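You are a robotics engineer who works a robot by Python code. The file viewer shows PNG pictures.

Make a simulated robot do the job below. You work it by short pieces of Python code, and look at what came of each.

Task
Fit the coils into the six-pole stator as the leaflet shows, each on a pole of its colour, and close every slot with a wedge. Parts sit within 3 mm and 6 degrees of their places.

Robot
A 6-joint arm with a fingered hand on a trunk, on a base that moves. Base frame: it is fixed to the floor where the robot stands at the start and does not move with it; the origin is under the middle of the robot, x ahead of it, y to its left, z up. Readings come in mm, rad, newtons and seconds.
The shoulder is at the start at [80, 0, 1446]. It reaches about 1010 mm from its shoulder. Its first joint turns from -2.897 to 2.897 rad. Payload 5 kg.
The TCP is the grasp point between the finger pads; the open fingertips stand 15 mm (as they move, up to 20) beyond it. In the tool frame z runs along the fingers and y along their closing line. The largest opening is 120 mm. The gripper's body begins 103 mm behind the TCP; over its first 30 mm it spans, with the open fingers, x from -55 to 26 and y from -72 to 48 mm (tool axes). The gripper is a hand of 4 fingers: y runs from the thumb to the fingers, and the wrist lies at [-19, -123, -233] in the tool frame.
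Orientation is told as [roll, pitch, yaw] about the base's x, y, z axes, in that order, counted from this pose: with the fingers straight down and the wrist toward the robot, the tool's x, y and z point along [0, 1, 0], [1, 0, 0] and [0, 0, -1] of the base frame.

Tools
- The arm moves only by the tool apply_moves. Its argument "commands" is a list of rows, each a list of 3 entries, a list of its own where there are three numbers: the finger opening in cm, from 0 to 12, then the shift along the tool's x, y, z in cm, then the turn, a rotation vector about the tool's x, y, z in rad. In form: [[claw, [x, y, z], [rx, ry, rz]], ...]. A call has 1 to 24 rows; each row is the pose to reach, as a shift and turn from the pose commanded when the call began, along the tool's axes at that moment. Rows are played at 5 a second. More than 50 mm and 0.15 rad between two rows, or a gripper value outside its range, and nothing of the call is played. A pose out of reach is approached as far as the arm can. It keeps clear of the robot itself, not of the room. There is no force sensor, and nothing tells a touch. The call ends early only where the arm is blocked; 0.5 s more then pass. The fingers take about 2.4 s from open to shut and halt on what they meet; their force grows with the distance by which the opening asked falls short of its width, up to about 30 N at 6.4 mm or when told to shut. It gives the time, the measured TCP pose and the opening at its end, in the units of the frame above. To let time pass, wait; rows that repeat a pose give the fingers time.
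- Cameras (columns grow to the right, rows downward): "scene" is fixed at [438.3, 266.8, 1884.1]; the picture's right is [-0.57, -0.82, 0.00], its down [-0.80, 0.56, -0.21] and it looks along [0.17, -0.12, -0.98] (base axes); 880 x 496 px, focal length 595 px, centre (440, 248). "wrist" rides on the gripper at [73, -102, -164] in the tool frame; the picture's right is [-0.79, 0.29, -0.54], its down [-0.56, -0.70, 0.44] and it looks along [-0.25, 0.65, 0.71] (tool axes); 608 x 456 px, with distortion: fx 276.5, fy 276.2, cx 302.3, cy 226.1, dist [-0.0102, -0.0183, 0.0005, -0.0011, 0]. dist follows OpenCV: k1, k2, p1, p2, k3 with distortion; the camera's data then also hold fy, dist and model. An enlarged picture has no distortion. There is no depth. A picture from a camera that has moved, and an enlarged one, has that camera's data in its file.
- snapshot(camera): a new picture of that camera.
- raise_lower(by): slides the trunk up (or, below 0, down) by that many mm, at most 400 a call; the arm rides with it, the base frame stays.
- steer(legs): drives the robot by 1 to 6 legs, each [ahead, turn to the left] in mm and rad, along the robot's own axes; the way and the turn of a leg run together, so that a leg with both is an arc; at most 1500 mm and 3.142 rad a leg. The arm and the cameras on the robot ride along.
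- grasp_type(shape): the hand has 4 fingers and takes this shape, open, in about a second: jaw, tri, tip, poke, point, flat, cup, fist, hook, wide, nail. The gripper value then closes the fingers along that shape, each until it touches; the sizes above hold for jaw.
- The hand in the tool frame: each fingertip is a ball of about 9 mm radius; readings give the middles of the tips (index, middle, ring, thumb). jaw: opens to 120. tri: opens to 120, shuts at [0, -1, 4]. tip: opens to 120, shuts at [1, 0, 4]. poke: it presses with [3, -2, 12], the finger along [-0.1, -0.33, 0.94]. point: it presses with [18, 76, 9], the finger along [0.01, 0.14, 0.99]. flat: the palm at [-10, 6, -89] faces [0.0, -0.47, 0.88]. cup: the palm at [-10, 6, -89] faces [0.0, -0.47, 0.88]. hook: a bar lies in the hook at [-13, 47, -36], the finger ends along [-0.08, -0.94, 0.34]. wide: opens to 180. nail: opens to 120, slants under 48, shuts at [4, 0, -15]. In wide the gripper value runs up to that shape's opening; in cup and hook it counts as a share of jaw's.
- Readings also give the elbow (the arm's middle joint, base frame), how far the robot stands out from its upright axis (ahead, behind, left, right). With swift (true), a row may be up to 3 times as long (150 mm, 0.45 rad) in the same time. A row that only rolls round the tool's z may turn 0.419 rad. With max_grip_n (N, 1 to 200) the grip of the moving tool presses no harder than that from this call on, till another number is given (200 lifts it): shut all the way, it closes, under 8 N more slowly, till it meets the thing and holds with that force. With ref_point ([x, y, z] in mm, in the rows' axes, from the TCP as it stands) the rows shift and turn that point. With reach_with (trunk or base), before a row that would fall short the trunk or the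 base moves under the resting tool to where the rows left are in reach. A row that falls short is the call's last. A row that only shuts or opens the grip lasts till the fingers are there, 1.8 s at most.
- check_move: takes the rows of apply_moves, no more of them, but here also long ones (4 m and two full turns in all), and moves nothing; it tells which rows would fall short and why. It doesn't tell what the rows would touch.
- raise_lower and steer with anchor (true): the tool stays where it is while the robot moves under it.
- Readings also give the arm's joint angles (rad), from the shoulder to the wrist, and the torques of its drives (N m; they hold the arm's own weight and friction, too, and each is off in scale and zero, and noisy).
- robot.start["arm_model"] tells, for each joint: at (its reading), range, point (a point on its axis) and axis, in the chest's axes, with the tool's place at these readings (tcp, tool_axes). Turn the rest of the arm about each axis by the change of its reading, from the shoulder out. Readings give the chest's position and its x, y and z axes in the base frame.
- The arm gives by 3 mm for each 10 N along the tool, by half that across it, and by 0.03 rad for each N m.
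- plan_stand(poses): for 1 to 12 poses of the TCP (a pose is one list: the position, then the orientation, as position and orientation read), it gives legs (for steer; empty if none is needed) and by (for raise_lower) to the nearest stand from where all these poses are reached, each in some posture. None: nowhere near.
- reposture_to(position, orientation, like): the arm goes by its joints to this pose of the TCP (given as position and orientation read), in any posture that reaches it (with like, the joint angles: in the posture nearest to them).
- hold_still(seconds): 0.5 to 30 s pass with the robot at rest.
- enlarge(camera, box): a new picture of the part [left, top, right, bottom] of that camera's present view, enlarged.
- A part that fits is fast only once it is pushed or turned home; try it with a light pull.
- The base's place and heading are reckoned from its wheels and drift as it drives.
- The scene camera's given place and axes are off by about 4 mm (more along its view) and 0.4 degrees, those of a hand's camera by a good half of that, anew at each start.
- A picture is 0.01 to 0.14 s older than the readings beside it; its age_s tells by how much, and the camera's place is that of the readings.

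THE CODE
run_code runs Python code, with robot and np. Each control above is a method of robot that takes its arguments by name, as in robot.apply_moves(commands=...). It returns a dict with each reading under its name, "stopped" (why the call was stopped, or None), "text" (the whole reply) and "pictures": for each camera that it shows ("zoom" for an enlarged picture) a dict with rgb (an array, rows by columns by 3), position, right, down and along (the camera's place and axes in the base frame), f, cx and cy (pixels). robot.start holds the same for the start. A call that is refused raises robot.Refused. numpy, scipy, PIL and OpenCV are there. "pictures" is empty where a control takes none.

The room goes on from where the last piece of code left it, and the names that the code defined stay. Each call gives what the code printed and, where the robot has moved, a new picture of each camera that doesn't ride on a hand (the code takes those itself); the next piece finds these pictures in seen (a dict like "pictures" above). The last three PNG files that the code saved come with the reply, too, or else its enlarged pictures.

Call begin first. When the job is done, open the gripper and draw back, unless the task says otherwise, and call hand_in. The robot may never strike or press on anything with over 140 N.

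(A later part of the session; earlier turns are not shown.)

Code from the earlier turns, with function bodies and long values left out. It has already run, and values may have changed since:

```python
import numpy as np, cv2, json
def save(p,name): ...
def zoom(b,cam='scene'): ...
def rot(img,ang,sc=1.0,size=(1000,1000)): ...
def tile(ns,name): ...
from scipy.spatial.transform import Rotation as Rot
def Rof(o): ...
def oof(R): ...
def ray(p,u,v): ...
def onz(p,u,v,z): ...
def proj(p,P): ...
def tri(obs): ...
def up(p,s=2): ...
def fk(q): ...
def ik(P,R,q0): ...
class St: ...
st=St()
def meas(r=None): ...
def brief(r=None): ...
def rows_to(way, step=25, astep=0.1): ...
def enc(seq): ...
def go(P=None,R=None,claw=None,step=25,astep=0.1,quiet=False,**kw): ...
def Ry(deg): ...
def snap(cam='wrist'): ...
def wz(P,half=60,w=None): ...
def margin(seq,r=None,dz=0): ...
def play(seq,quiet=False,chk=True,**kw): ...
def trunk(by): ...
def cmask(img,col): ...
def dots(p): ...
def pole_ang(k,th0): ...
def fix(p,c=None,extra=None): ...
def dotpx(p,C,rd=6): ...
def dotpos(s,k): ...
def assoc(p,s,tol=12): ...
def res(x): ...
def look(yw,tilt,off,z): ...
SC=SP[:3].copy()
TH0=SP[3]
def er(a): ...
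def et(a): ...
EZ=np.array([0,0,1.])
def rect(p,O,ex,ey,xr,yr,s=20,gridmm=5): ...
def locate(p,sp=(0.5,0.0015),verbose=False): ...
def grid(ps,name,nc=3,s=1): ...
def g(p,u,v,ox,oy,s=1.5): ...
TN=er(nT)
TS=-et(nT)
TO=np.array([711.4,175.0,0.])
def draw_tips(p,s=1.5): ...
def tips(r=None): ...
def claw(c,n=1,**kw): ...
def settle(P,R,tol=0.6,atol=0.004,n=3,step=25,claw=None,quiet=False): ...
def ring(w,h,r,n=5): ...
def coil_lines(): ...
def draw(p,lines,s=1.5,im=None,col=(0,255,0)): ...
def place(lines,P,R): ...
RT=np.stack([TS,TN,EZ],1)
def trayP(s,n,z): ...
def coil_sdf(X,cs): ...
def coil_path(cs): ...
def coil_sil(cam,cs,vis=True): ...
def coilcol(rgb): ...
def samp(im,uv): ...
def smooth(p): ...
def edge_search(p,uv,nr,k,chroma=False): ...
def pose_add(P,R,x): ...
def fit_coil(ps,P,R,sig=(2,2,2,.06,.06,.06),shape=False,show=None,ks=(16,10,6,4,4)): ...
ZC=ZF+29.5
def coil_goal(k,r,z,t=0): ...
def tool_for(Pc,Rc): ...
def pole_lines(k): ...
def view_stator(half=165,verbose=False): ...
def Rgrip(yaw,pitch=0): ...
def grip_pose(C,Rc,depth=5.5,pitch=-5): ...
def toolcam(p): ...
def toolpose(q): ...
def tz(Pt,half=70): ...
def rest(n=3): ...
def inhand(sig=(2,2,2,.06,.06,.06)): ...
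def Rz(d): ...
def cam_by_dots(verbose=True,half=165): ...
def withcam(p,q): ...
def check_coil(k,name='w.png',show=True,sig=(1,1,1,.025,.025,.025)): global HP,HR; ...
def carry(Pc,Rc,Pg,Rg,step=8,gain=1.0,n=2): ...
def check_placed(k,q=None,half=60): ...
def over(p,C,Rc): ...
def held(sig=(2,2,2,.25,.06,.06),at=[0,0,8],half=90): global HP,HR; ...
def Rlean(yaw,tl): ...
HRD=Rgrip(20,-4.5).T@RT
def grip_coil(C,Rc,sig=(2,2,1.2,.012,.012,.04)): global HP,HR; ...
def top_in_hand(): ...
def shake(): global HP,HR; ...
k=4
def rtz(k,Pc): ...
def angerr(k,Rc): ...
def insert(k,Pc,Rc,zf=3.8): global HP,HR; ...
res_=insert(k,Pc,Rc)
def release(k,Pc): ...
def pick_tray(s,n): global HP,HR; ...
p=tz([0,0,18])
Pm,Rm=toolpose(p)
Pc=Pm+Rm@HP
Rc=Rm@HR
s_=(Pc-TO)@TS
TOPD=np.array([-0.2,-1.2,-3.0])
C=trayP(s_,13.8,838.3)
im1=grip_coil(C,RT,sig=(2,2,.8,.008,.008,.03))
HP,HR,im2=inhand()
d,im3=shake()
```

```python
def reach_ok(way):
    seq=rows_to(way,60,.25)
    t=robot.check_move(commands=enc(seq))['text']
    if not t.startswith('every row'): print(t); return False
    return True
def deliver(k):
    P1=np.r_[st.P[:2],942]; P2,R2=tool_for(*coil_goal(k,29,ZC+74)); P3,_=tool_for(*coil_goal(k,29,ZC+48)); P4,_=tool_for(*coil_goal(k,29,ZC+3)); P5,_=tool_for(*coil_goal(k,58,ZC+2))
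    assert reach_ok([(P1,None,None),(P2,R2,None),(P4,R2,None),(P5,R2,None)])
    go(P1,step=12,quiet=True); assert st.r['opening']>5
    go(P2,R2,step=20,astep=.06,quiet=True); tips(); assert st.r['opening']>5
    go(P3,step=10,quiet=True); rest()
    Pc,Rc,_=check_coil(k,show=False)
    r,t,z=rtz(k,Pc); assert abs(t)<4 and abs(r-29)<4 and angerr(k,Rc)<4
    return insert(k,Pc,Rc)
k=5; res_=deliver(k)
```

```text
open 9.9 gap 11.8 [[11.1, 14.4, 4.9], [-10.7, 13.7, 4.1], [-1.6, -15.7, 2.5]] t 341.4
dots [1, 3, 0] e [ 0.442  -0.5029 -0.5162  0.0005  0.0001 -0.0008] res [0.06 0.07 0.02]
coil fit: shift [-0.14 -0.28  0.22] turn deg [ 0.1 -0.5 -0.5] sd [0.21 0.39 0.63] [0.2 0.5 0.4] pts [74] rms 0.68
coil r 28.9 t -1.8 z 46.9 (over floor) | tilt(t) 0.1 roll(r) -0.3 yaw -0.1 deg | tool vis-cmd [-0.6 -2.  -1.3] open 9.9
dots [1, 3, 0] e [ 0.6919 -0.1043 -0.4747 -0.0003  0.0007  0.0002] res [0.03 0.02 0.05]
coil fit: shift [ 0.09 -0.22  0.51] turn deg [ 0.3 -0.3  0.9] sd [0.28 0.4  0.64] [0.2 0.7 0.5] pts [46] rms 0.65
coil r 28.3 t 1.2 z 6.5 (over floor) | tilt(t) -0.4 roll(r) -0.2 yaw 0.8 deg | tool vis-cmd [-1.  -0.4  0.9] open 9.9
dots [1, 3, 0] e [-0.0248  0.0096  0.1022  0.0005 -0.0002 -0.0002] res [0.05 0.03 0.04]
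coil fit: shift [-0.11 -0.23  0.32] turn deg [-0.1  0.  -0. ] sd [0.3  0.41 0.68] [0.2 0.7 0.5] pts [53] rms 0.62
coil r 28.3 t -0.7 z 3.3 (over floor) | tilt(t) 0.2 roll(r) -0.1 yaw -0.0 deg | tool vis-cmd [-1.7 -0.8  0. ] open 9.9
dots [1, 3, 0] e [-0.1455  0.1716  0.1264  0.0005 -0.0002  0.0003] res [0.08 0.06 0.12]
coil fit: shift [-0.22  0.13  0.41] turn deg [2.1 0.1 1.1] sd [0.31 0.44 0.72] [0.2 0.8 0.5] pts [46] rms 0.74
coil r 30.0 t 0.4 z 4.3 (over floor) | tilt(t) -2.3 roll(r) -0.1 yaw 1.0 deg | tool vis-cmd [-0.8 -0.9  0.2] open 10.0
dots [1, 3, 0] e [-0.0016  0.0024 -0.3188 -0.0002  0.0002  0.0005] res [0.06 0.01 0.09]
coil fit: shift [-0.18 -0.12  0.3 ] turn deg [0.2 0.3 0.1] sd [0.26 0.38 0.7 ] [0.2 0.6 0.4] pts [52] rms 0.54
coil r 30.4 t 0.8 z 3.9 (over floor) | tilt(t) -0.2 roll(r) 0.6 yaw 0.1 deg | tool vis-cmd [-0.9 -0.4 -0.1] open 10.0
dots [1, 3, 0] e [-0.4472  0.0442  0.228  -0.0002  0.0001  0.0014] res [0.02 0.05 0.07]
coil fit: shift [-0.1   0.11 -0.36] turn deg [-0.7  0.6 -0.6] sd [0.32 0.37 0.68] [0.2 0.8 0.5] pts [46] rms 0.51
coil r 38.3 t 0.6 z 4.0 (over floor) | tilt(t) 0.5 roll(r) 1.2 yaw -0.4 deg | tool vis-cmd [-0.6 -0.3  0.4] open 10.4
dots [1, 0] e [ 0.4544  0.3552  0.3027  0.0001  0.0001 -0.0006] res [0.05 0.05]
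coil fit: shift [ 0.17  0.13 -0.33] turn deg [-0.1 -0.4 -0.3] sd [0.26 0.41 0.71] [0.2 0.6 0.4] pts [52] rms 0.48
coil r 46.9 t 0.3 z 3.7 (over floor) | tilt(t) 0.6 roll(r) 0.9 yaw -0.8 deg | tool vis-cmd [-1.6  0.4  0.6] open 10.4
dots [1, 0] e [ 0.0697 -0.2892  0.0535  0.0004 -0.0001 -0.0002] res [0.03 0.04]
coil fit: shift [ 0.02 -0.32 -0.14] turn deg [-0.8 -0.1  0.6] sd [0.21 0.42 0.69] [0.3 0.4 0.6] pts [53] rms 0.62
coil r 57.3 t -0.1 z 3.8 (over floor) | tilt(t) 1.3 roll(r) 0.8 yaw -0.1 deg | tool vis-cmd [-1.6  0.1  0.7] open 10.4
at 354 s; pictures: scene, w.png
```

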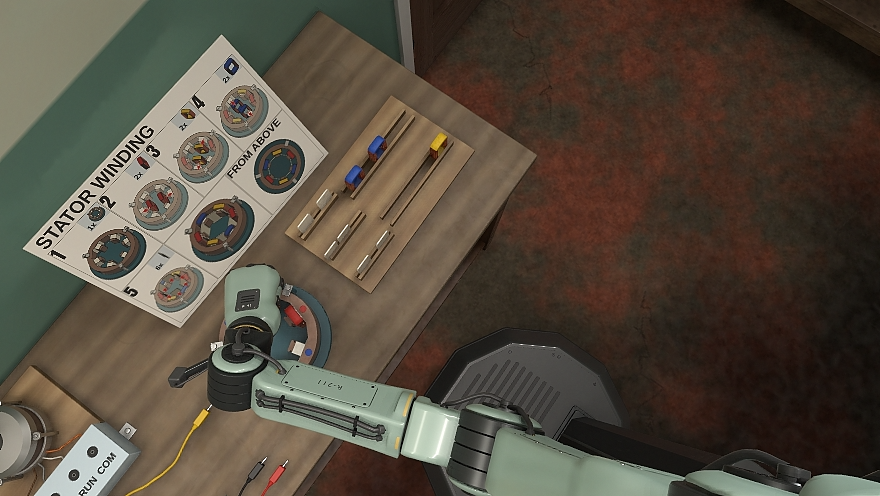

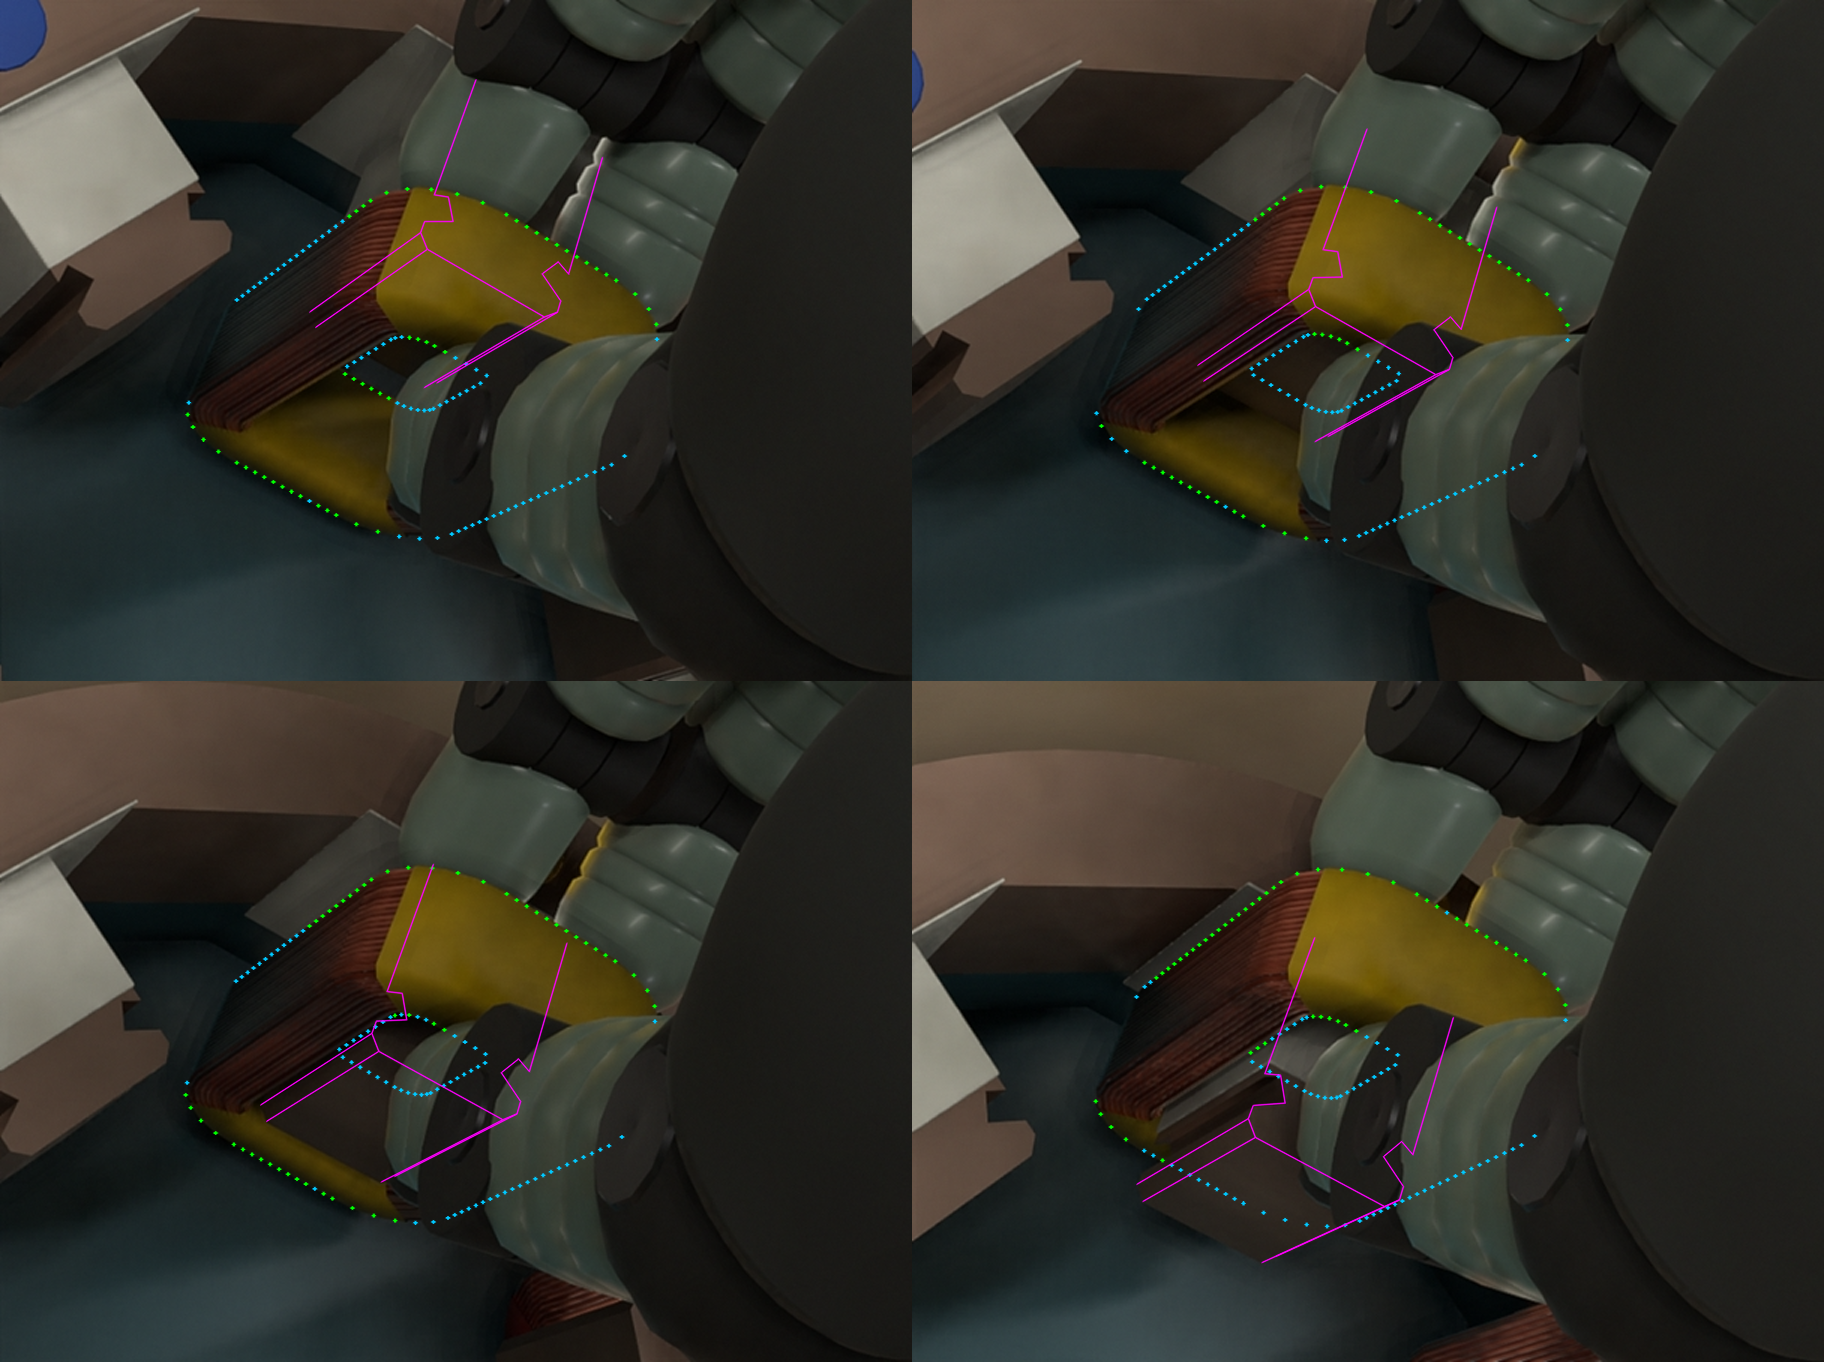

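```python
release(k,res_[0]); import shutil; shutil.copy('w.png','a.png')
d=pick_tray(169,13.7)
```

```text
open 25.1 gap 25.8 [[11.5, 19.6, 3.8], [-10.7, 21.7, 4.8], [0.1, -23.1, 3.2]] t 356.8
dots [1, 2, 3, 0] e [ 0.2832  0.65   -0.1805 -0.0003  0.0002  0.0002] res [0.1  0.03 0.07 0.13]
coil fit: shift [ 1.12 -2.02  0.07] turn deg [-0.6 -2.4 -2.2] sd [0.13 0.55 0.67] [1.5 0.6 0.8] pts [32] rms 1.05
pole 5 coil r 56.0 t -1.1 z 0.1 | tilt 0.6 roll -2.4 yaw -2.2
coil fit: shift [ 0.21 -1.39  0.21] turn deg [-0.   0.1 -0.6] sd [0.2  0.4  0.53] [0.5 0.3 0.5] pts [62] rms 0.56
tray s,n 169.2111755129301 12.312315071651044
coil fit: shift [ 0.09 -0.46 -1.  ] turn deg [-0.   0.1 -0.3] sd [0.21 0.38 0.47] [0.4 0.3 0.4] pts [64] rms 0.54
 head off in tool [-0.6  0.2  2.9]
coil fit: shift [ 0.63  0.6  -0.33] turn deg [-0.   0.  -0.5] sd [0.2  0.38 0.45] [0.4 0.3 0.4] pts [65] rms 0.50
 head off in tool [0.2 0.  0.3]
open 10.4 gap 11.3 [[11.6, 14.8, 4.8], [-11.2, 13.8, 5.2], [0.1, -15.0, 2.4]] t 371.6
open 10.4 gap 11.3 [[11.6, 14.8, 4.8], [-11.2, 13.8, 5.2], [0.1, -15.0, 2.4]] t 372.2
coil fit: shift [ 0.25  1.74 -0.63] turn deg [ 0.2 -0.7 -1.8] sd [0.23 0.48 0.75] [0.3 0.3 0.4] pts [83] rms 0.60
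open 10.4 gap 11.3 [[11.6, 14.8, 4.8], [-11.2, 13.8, 5.2], [0.1, -15.0, 2.4]] t 373.6
top in tool [ 0.1  0.4 -2. ] depth of tips [5.6 6.3 5.5] open 10.4
coil fit: shift [ 0.16  0.4  -0.46] turn deg [ 0.7 -0.1 -0. ] sd [0.21 0.48 0.74] [0.2 0.3 0.4] pts [84] rms 0.57
open 9.8 gap 10.4 [[10.2, 14.0, 5.6], [-11.1, 13.3, 4.8], [-0.1, -14.7, 3.7]] t 376.0
top in tool [-0.   0.4 -1.5] depth of tips [6.1 5.7 6.1] open 9.8
at 376 s; pictures: scene, a.png, w.png
```

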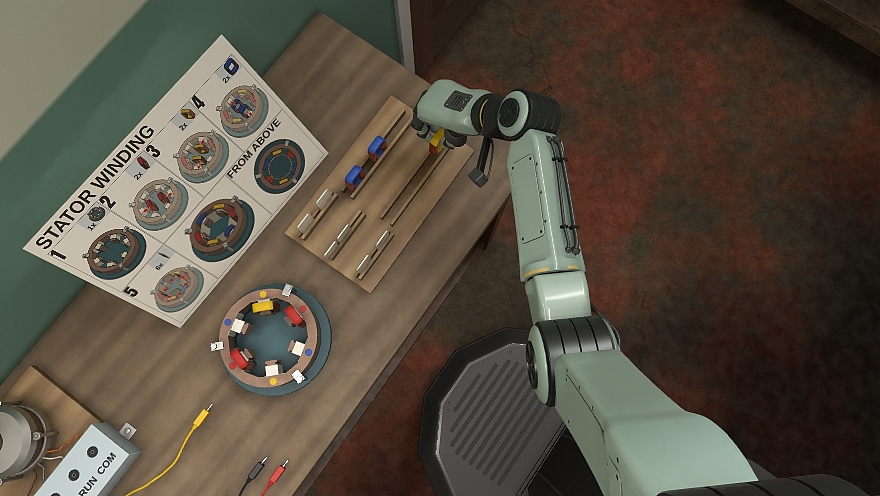

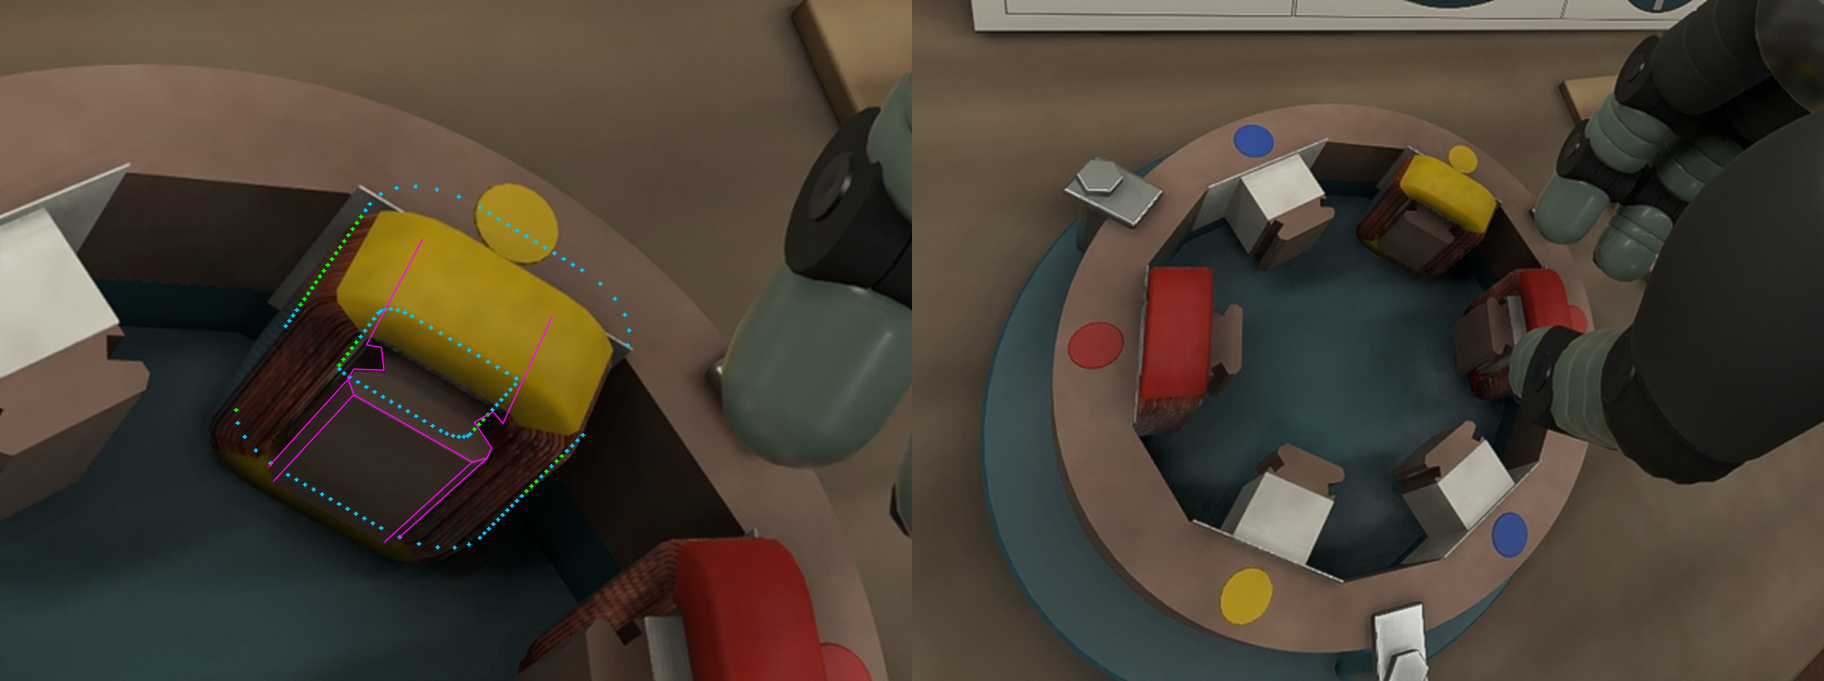

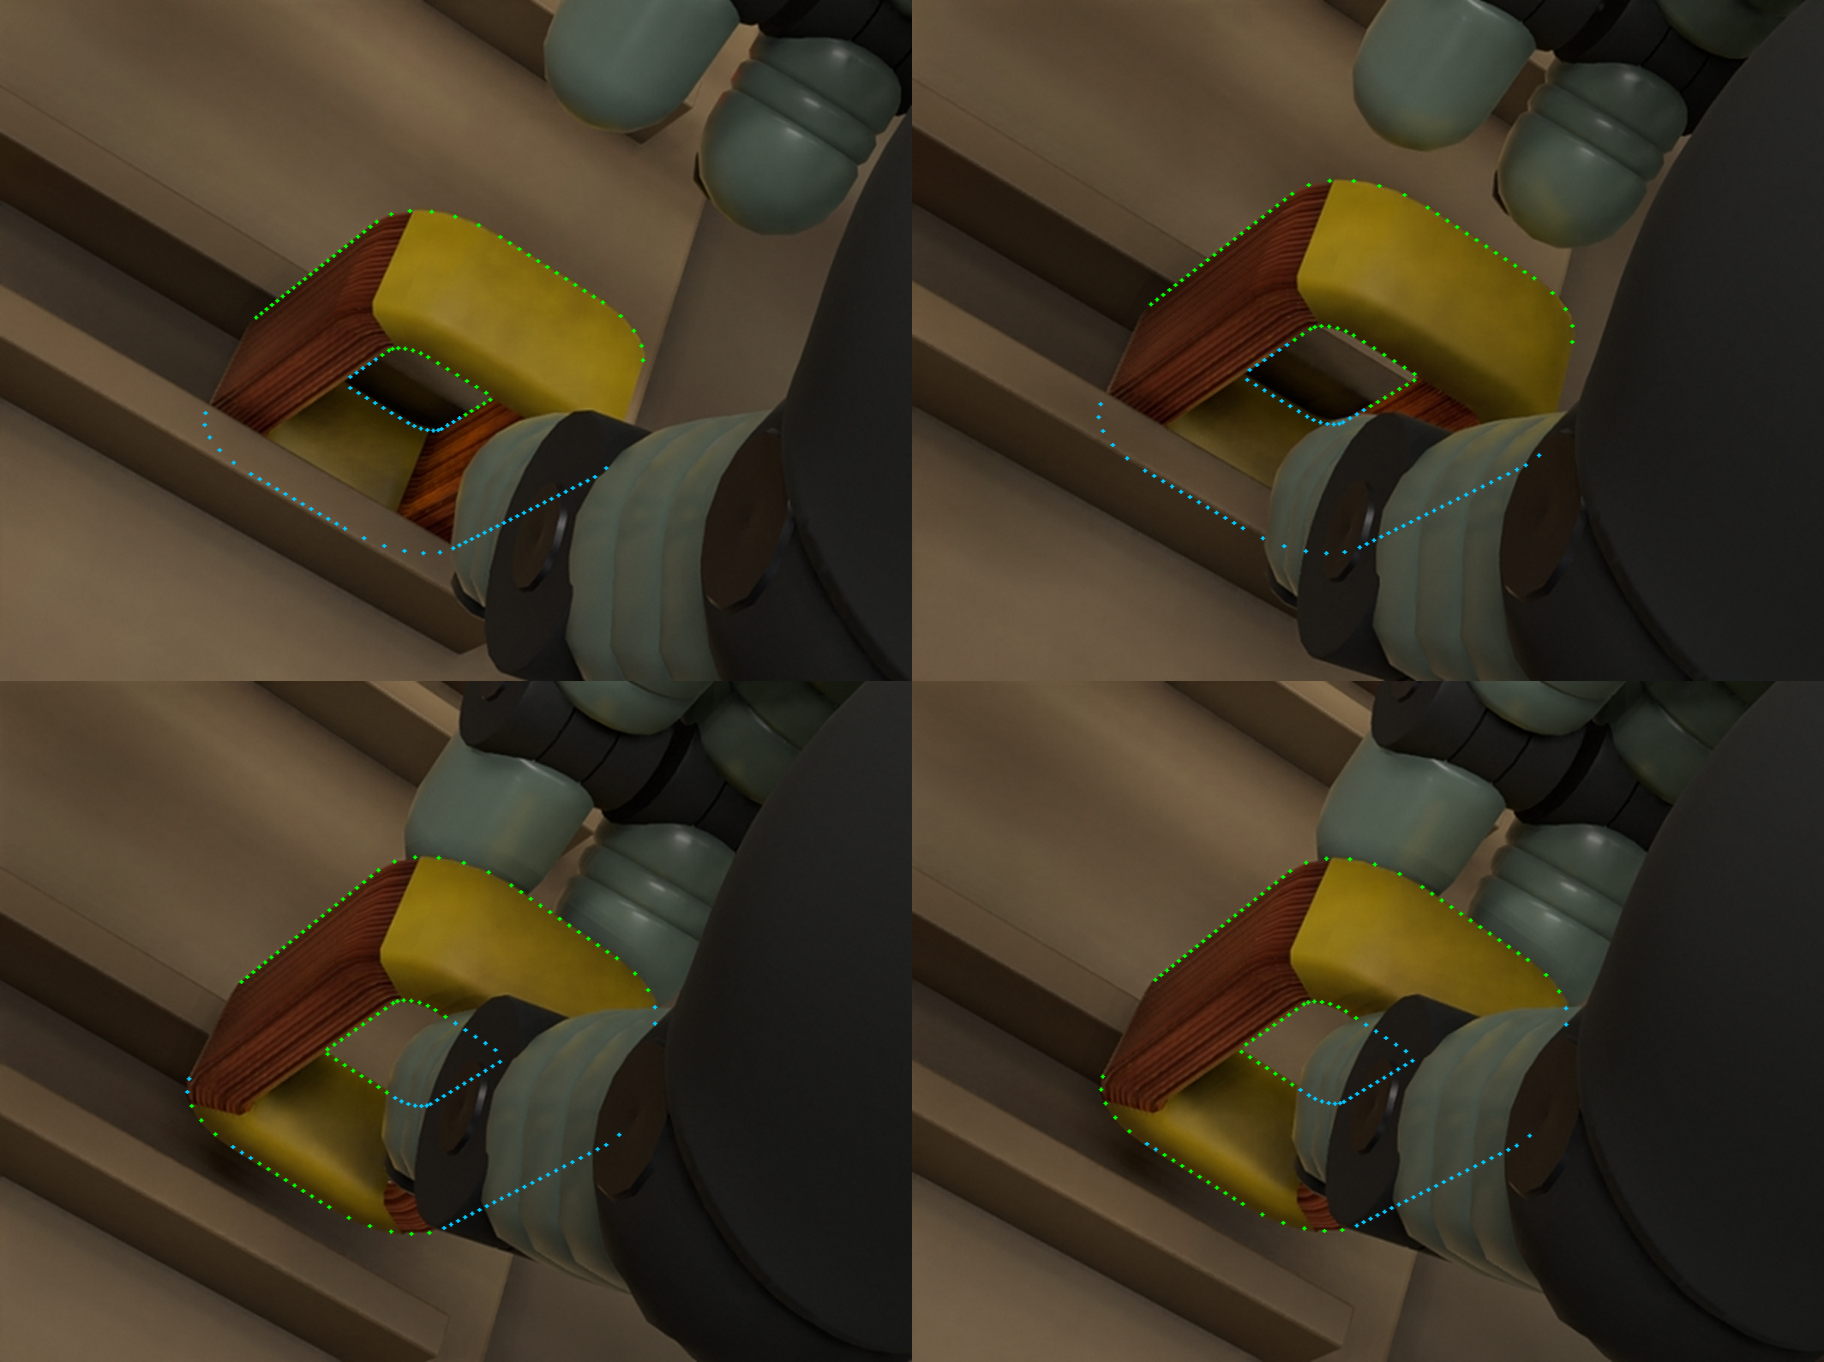

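```python
k=2; res_=deliver(k)
```

```text
open 9.8 gap 10.4 [[10.2, 14.0, 5.6], [-11.1, 13.3, 4.8], [-0.1, -14.7, 3.7]] t 382.8
dots [1, 2, 3, 0] e [-0.896   0.3643 -0.1131 -0.0001 -0.0006  0.0004] res [0.1  0.02 0.07 0.11]
coil fit: shift [-0.06 -0.11  0.32] turn deg [ 0.5 -0.4  0. ] sd [0.23 0.39 0.63] [0.2 0.5 0.4] pts [64] rms 0.56
coil r 29.9 t 1.2 z 48.9 (over floor) | tilt(t) 0.2 roll(r) 0.1 yaw 0.5 deg | tool vis-cmd [-1.1 -1.   0.6] open 9.8
dots [1, 2, 0] e [ 0.7039  0.402  -0.4951  0.0001  0.0004 -0.0007] res [0.16 0.08 0.09]
coil fit: shift [-0.58  0.12  0.04] turn deg [0.4 0.  0. ] sd [0.3  0.47 0.72] [0.2 0.7 0.7] pts [46] rms 0.70
coil r 28.5 t -1.5 z 3.2 (over floor) | tilt(t) 0.6 roll(r) -0.0 yaw 0.1 deg | tool vis-cmd [-0.  -0.5 -0. ] open 9.8
dots [1, 2, 0] e [ 0.3747  0.3622  0.2595 -0.0002  0.0001 -0.0011] res [0.14 0.12 0.04]
coil fit: shift [-0.02 -0.02  0.11] turn deg [0.4 0.3 0.4] sd [0.3  0.48 0.73] [0.3 0.7 0.7] pts [41] rms 0.68
coil r 29.3 t 0.4 z 3.9 (over floor) | tilt(t) 0.5 roll(r) -0.3 yaw -0.1 deg | tool vis-cmd [-0.3 -0.8 -0. ] open 9.3
dots [1, 2, 0] e [ 0.6029  0.3649 -0.7621 -0.0003  0.0012  0.0008] res [0.1  0.02 0.2 ]
coil fit: shift [0.52 0.02 0.11] turn deg [0.2 0.3 0.2] sd [0.26 0.5  0.73] [0.5 0.8 0.6] pts [33] rms 0.50
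coil r 38.3 t 0.6 z 3.9 (over floor) | tilt(t) 0.8 roll(r) -0.6 yaw 0.1 deg | tool vis-cmd [-0.6 -0.6 -0.1] open 9.3
dots [1, 0] e [ 0.2804 -0.1428  0.0342  0.0001  0.0003  0.0001] res [0.   0.01]
coil fit: shift [-0.47  0.28 -0.13] turn deg [ 0.6 -0.2 -0.8] sd [0.41 0.62 0.75] [1.1 0.9 0.8] pts [39] rms 0.80
coil r 48.4 t 0.4 z 4.3 (over floor) | tilt(t) 1.3 roll(r) -0.4 yaw -0.7 deg | tool vis-cmd [-1.5 -0.8  0.5] open 9.3
dots [1, 0] e [ 0.0281 -0.0054 -0.2545  0.      0.0003  0.0003] res [0.06 0.08]
coil fit: shift [ 0.52 -0.1   0.27] turn deg [0.3 0.1 0.9] sd [0.39 0.42 0.75] [0.6 1.  0.7] pts [34] rms 0.62
coil r 57.3 t -0.3 z 4.2 (over floor) | tilt(t) 1.6 roll(r) -0.5 yaw 0.2 deg | tool vis-cmd [-0.7 -0.1  0.5] open 9.3
at 393 s; pictures: scene, w.png
```

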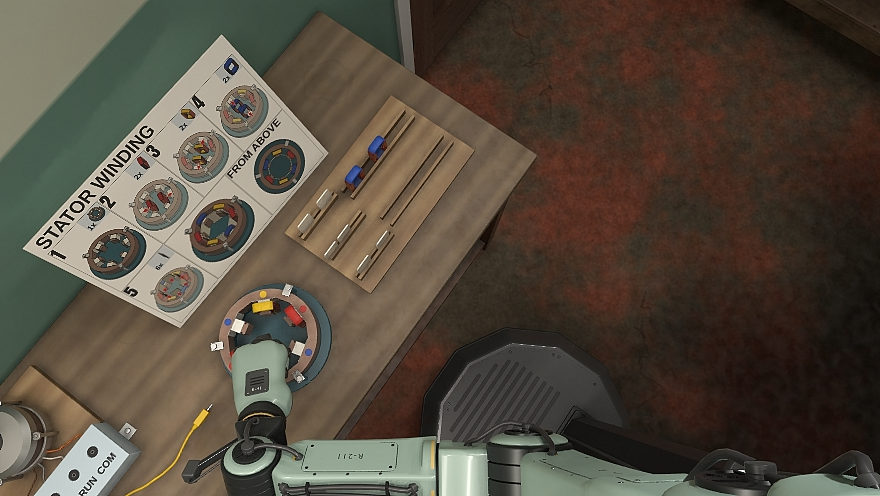

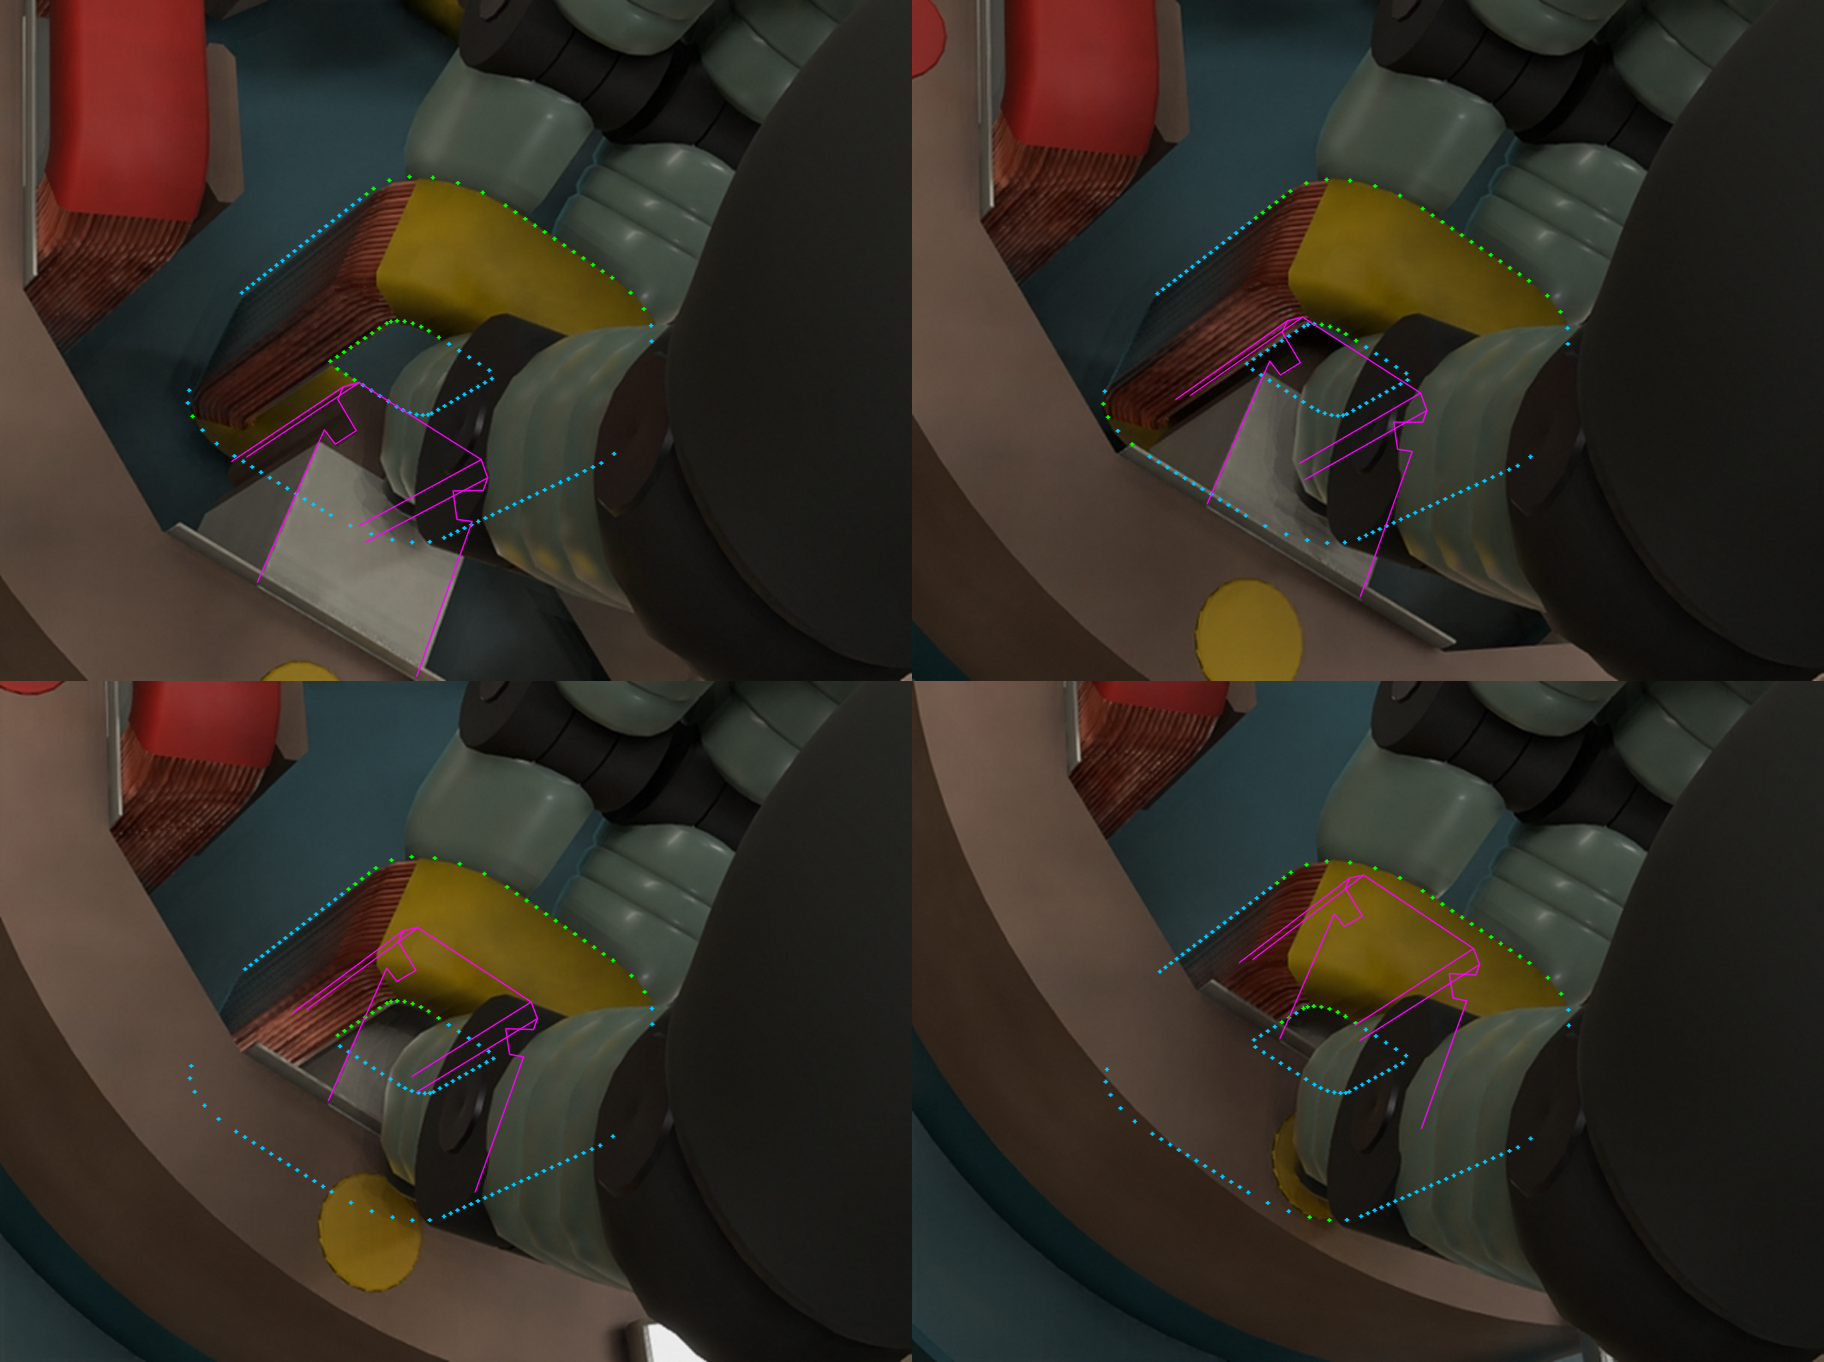

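```python
def release(k,Pc):
    a=pole_ang(k,TH0); r,t,z=rtz(k,Pc); ims=[]
    go(st.P+(58.3-r)*er(a)-(z-0.8)*EZ,step=1.5,quiet=True); rest(2); ims.append(up(tz([0,0,18])))
    claw(0.0,5,max_grip_n=4); ims.append(up(tz([0,0,18])))
    claw(1.7,5); ims.append(up(tz([0,0,18])))
    claw(2.6,4); ims.append(up(tz([0,0,18])))
    go(st.P+[0,0,18],step=4,quiet=True); ims.append(up(tz([0,0,18])))
    go(st.P+[0,0,17],step=8,quiet=True)
    go(SC+st.R@[-30,10,0]+[0,0,70],quiet=True); rest(2)
    cam_by_dots(); ims.append(up(st.big)); grid([cv2.resize(i,None,fx=.5,fy=.5,interpolation=cv2.INTER_AREA) for i in ims],'w.png',3)
release(k,res_[0])
```

```text
open 11.5 gap 12.0 [[12.9, 15.2, 4.5], [-10.9, 15.1, 5.3], [0.2, -14.9, 2.7]] t 395.7
open 17.1 gap 16.1 [[11.7, 16.8, 4.6], [-10.7, 16.4, 5.5], [0.1, -17.5, 3.0]] t 397.4
open 27.7 gap 28.6 [[11.1, 22.2, 4.5], [-10.7, 21.9, 4.6], [0.0, -24.6, 2.9]] t 398.6
dots [1, 2, 3, 0] e [-0.2291 -0.1977  0.4051  0.0002  0.     -0.0002] res [0.06 0.11 0.05 0.02]
at 403 s; pictures: scene, w.png
```

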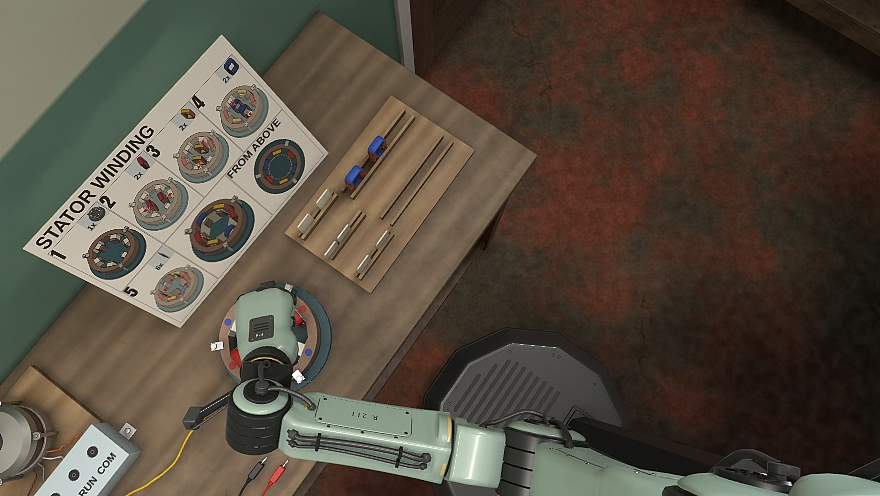

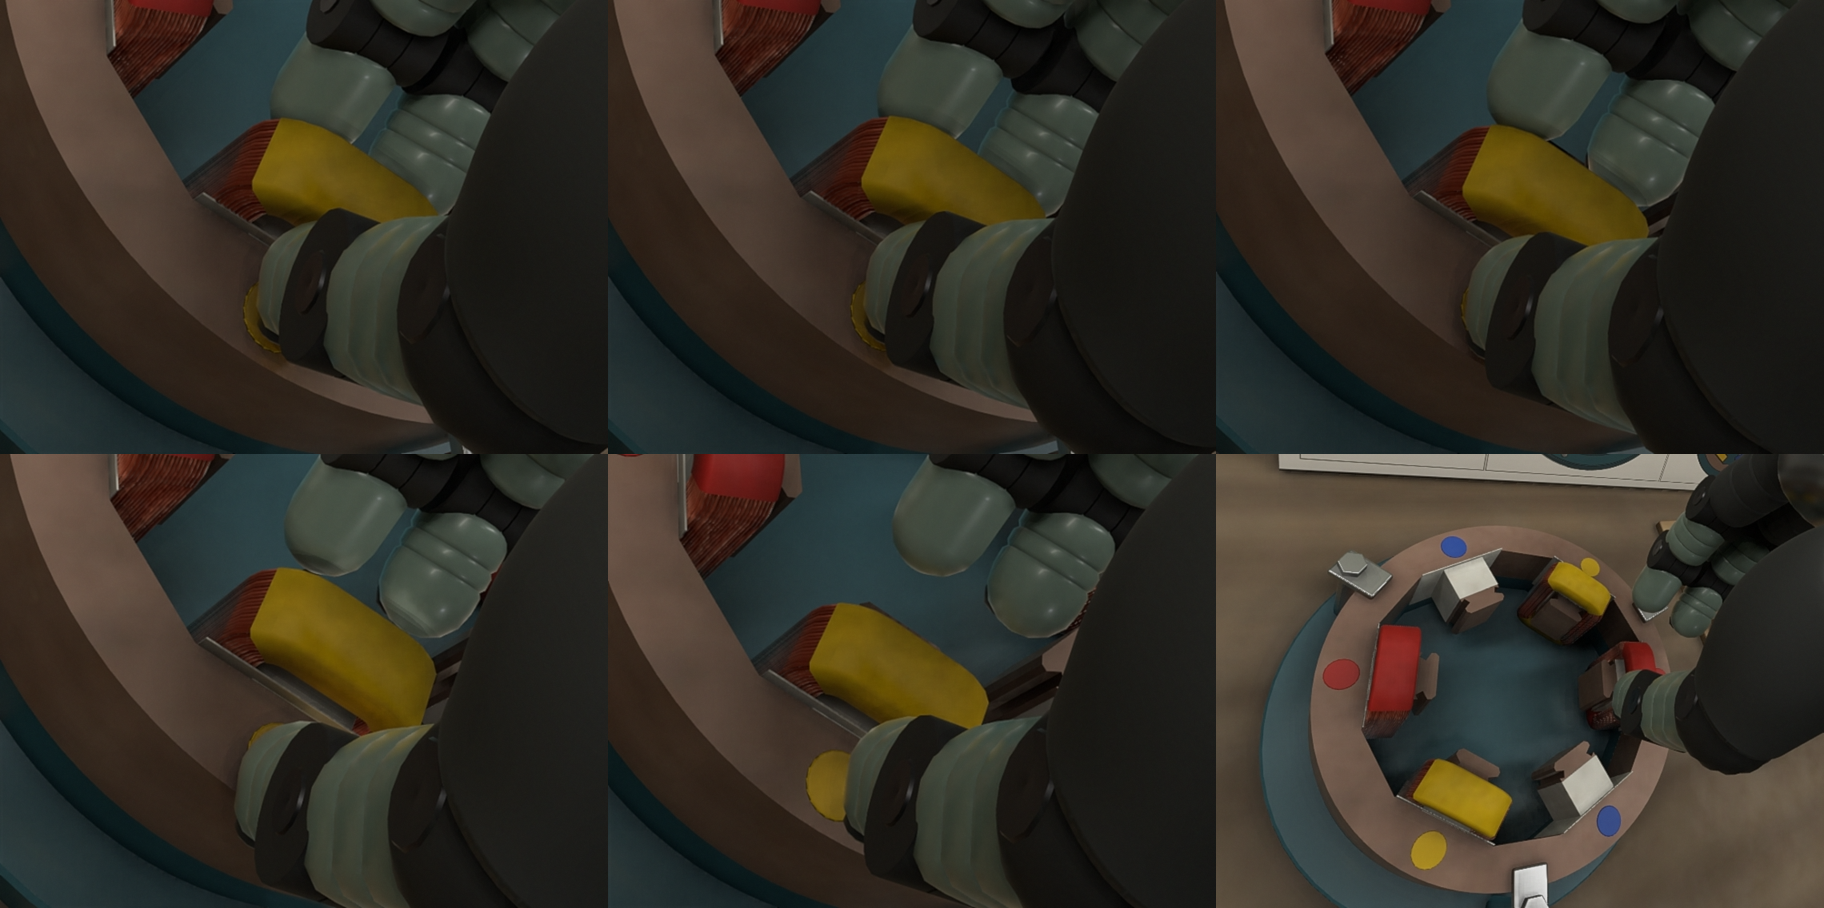

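```python
def check_placed(k,q=None,half=60,r0=57.5,sig=(1,2.5,.5,.02,.01,.04)):
    q=q or cam_by_dots(); Pg,Rg=coil_goal(k,r0,ZC)
    z=withcam(wz(Pg+[0,0,8],half),q)
    Pc,Rc,ims=fit_coil([z],Pg,Rg,sig=sig,ks=(14,8,5,4))
    a=pole_ang(k,TH0); d=Pc-SC; rv=Rot.from_matrix(Rc@Rg.T).as_rotvec()
    print('pole',k,'coil r %.1f t %.1f z %.1f | tilt %.1f roll %.1f yaw %.1f'%(d@er(a),d@et(a),Pc[2]-ZC,*np.degrees([rv@et(a),rv@er(a),rv[2]])))
    st.Pc,st.Rc=Pc,Rc
    return draw(z,pole_lines(k),im=ims[0],col=(255,0,255))
k=5; im0=check_placed(5,st.big,r0=52); C5,R5=st.Pc,st.Rc
yaw=np.degrees(np.arctan2(R5[1,1],R5[0,1])); R=Rgrip(yaw,-4.5); P=C5-R@(np.array([-0.2,-1.0,-1.2])-29.5*HRD[:,2])
go(P+[0,0,25],R,step=15,quiet=True); go(P+[0,0,5],R,step=5,quiet=True); rest(2)
q=cam_by_dots(); Pm,Rm=toolpose(q); print((P-Pm).round(1))
go(st.P+(P-Pm),step=2.5,quiet=True); rest(2); q=cam_by_dots(); Pm,Rm=toolpose(q); print((P-Pm).round(1))
HP=Rm.T@(C5-Pm); HR=Rm.T@R5
p=withcam(tz([0,0,18]),q); grid([im0,over(p,C5,R5)],'w.png',2); top_in_hand()
```

```text
coil fit: shift [-0.32 -0.19  0.07] turn deg [ 0.5 -0.2 -0.2] sd [0.11 0.27 0.44] [0.1 0.4 0.4] pts [74] rms 0.52
pole 5 coil r 51.8 t 0.3 z 0.1 | tilt -0.5 roll -0.2 yaw -0.2
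dots [1, 0] e [ 1.1632  0.4179  0.2193  0.0002  0.0002 -0.0008] res [0.07 0.07]
[ 1.3 -0.1 -4.8]
dots [1, 0] e [-0.2628  1.3227 -0.9865 -0.0006 -0.0004 -0.0002] res [0.02 0.  ]
[-0.5  0.  -1.2]
top in tool [-0.3 -1.8 -0.1] depth of tips [3.  3.3 4.4] open 26.4
at 407 s; pictures: scene, w.png
```

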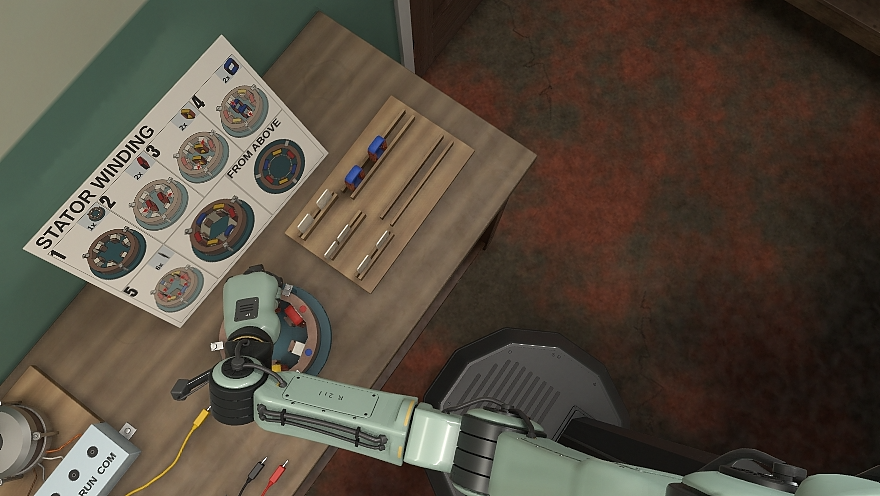

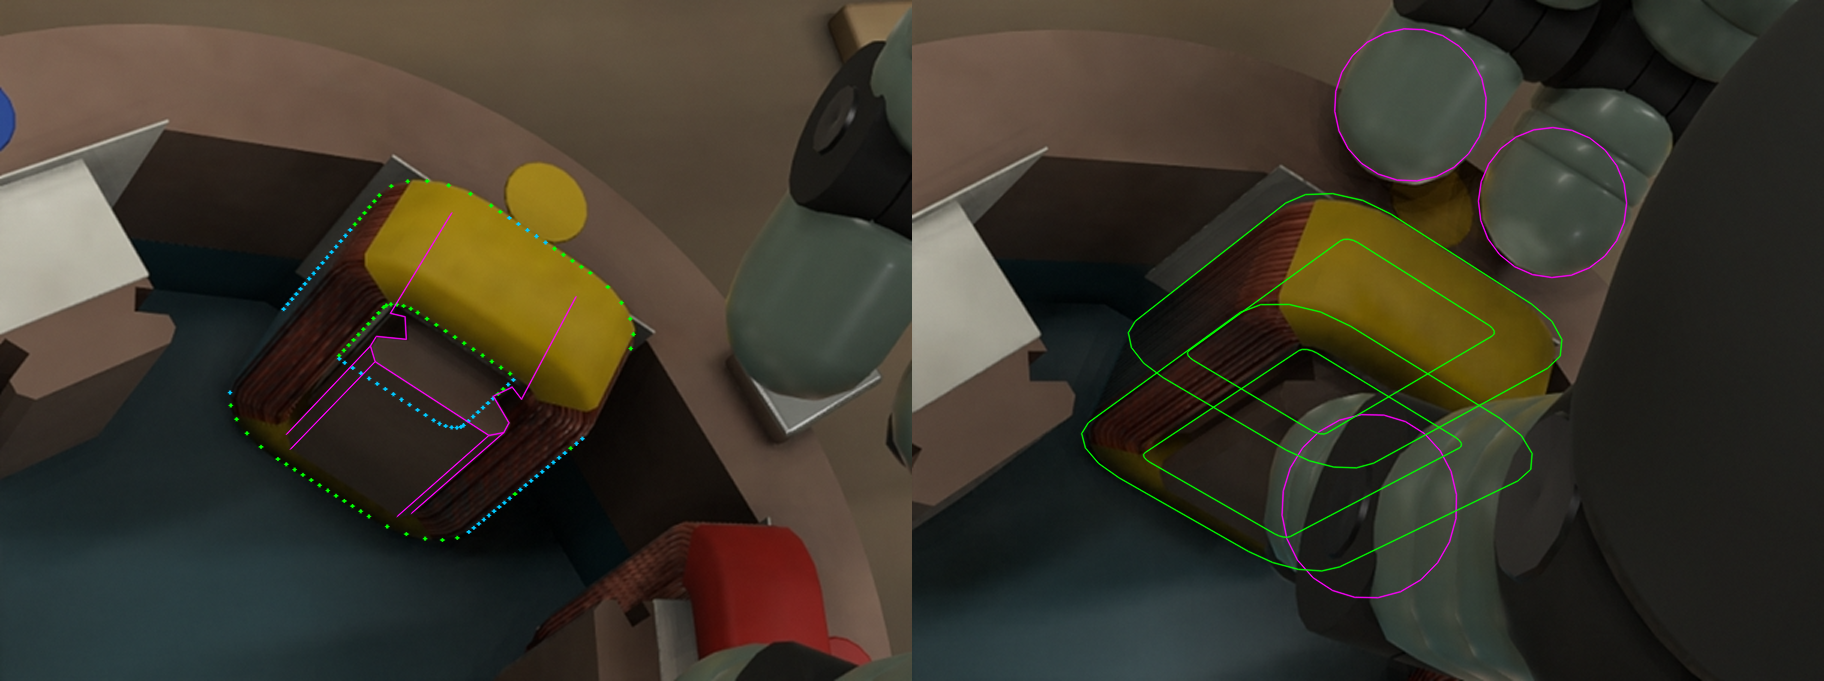

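```python
go(st.P-[0,0,1.5],quiet=True); rest(1); HP=HP+st.R.T@[0,0,1.5]
claw(0.0,6,max_grip_n=8); claw(0.0,2)
go(st.P+[0,0,2.8],step=1.5,quiet=True); rest(1)
Pc,Rc,im1=check_coil(k,show=False); HP,HR=st.hp,st.hr; top_in_hand()
a=pole_ang(k,TH0); r,t,z=rtz(k,Pc)
go(st.P+(57.8-r)*er(a)-0.6*t*et(a),step=1.5,quiet=True); rest(2)
Pc,Rc,im2=check_coil(k,show=False); HP,HR=st.hp,st.hr
grid([im1,im2],'a.png',2)
```

```text
open 10.9 gap 11.6 [[10.6, 14.8, 5.4], [-12.0, 13.5, 4.2], [-0.1, -15.4, 4.2]] t 410.2
open 11.0 gap 11.6 [[10.6, 14.8, 5.4], [-12.0, 13.5, 4.2], [-0.1, -15.4, 4.2]] t 410.7
dots [1, 0] e [-0.3906  1.3839 -0.885  -0.0006 -0.0005 -0.0003] res [0.03 0.02]
coil fit: shift [-0.06  0.93  0.05] turn deg [ 0.2  0.2 -1.6] sd [0.22 0.46 0.72] [0.2 0.4 0.5] pts [52] rms 0.61
coil r 52.6 t 0.2 z 1.5 (over floor) | tilt(t) -0.7 roll(r) -0.0 yaw -1.8 deg | tool vis-cmd [-1.   0.  -0.4] open 10.9
top in tool [-0.3 -0.9 -1.6] depth of tips [4.6 5.8 6.6] open 10.9
dots [1, 0] e [-0.4038 -0.3146  1.0531  0.0001  0.      0.0003] res [0.04 0.05]
coil fit: shift [ 0.2  -0.49 -0.19] turn deg [-0.9  0.3  0.4] sd [0.21 0.48 0.74] [0.3 0.4 0.6] pts [57] rms 0.72
coil r 57.5 t -0.4 z 2.3 (over floor) | tilt(t) 0.1 roll(r) 0.2 yaw -1.3 deg | tool vis-cmd [-0.9 -0.3  0.6] open 11.4
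at 413 s; pictures: scene, a.png
```

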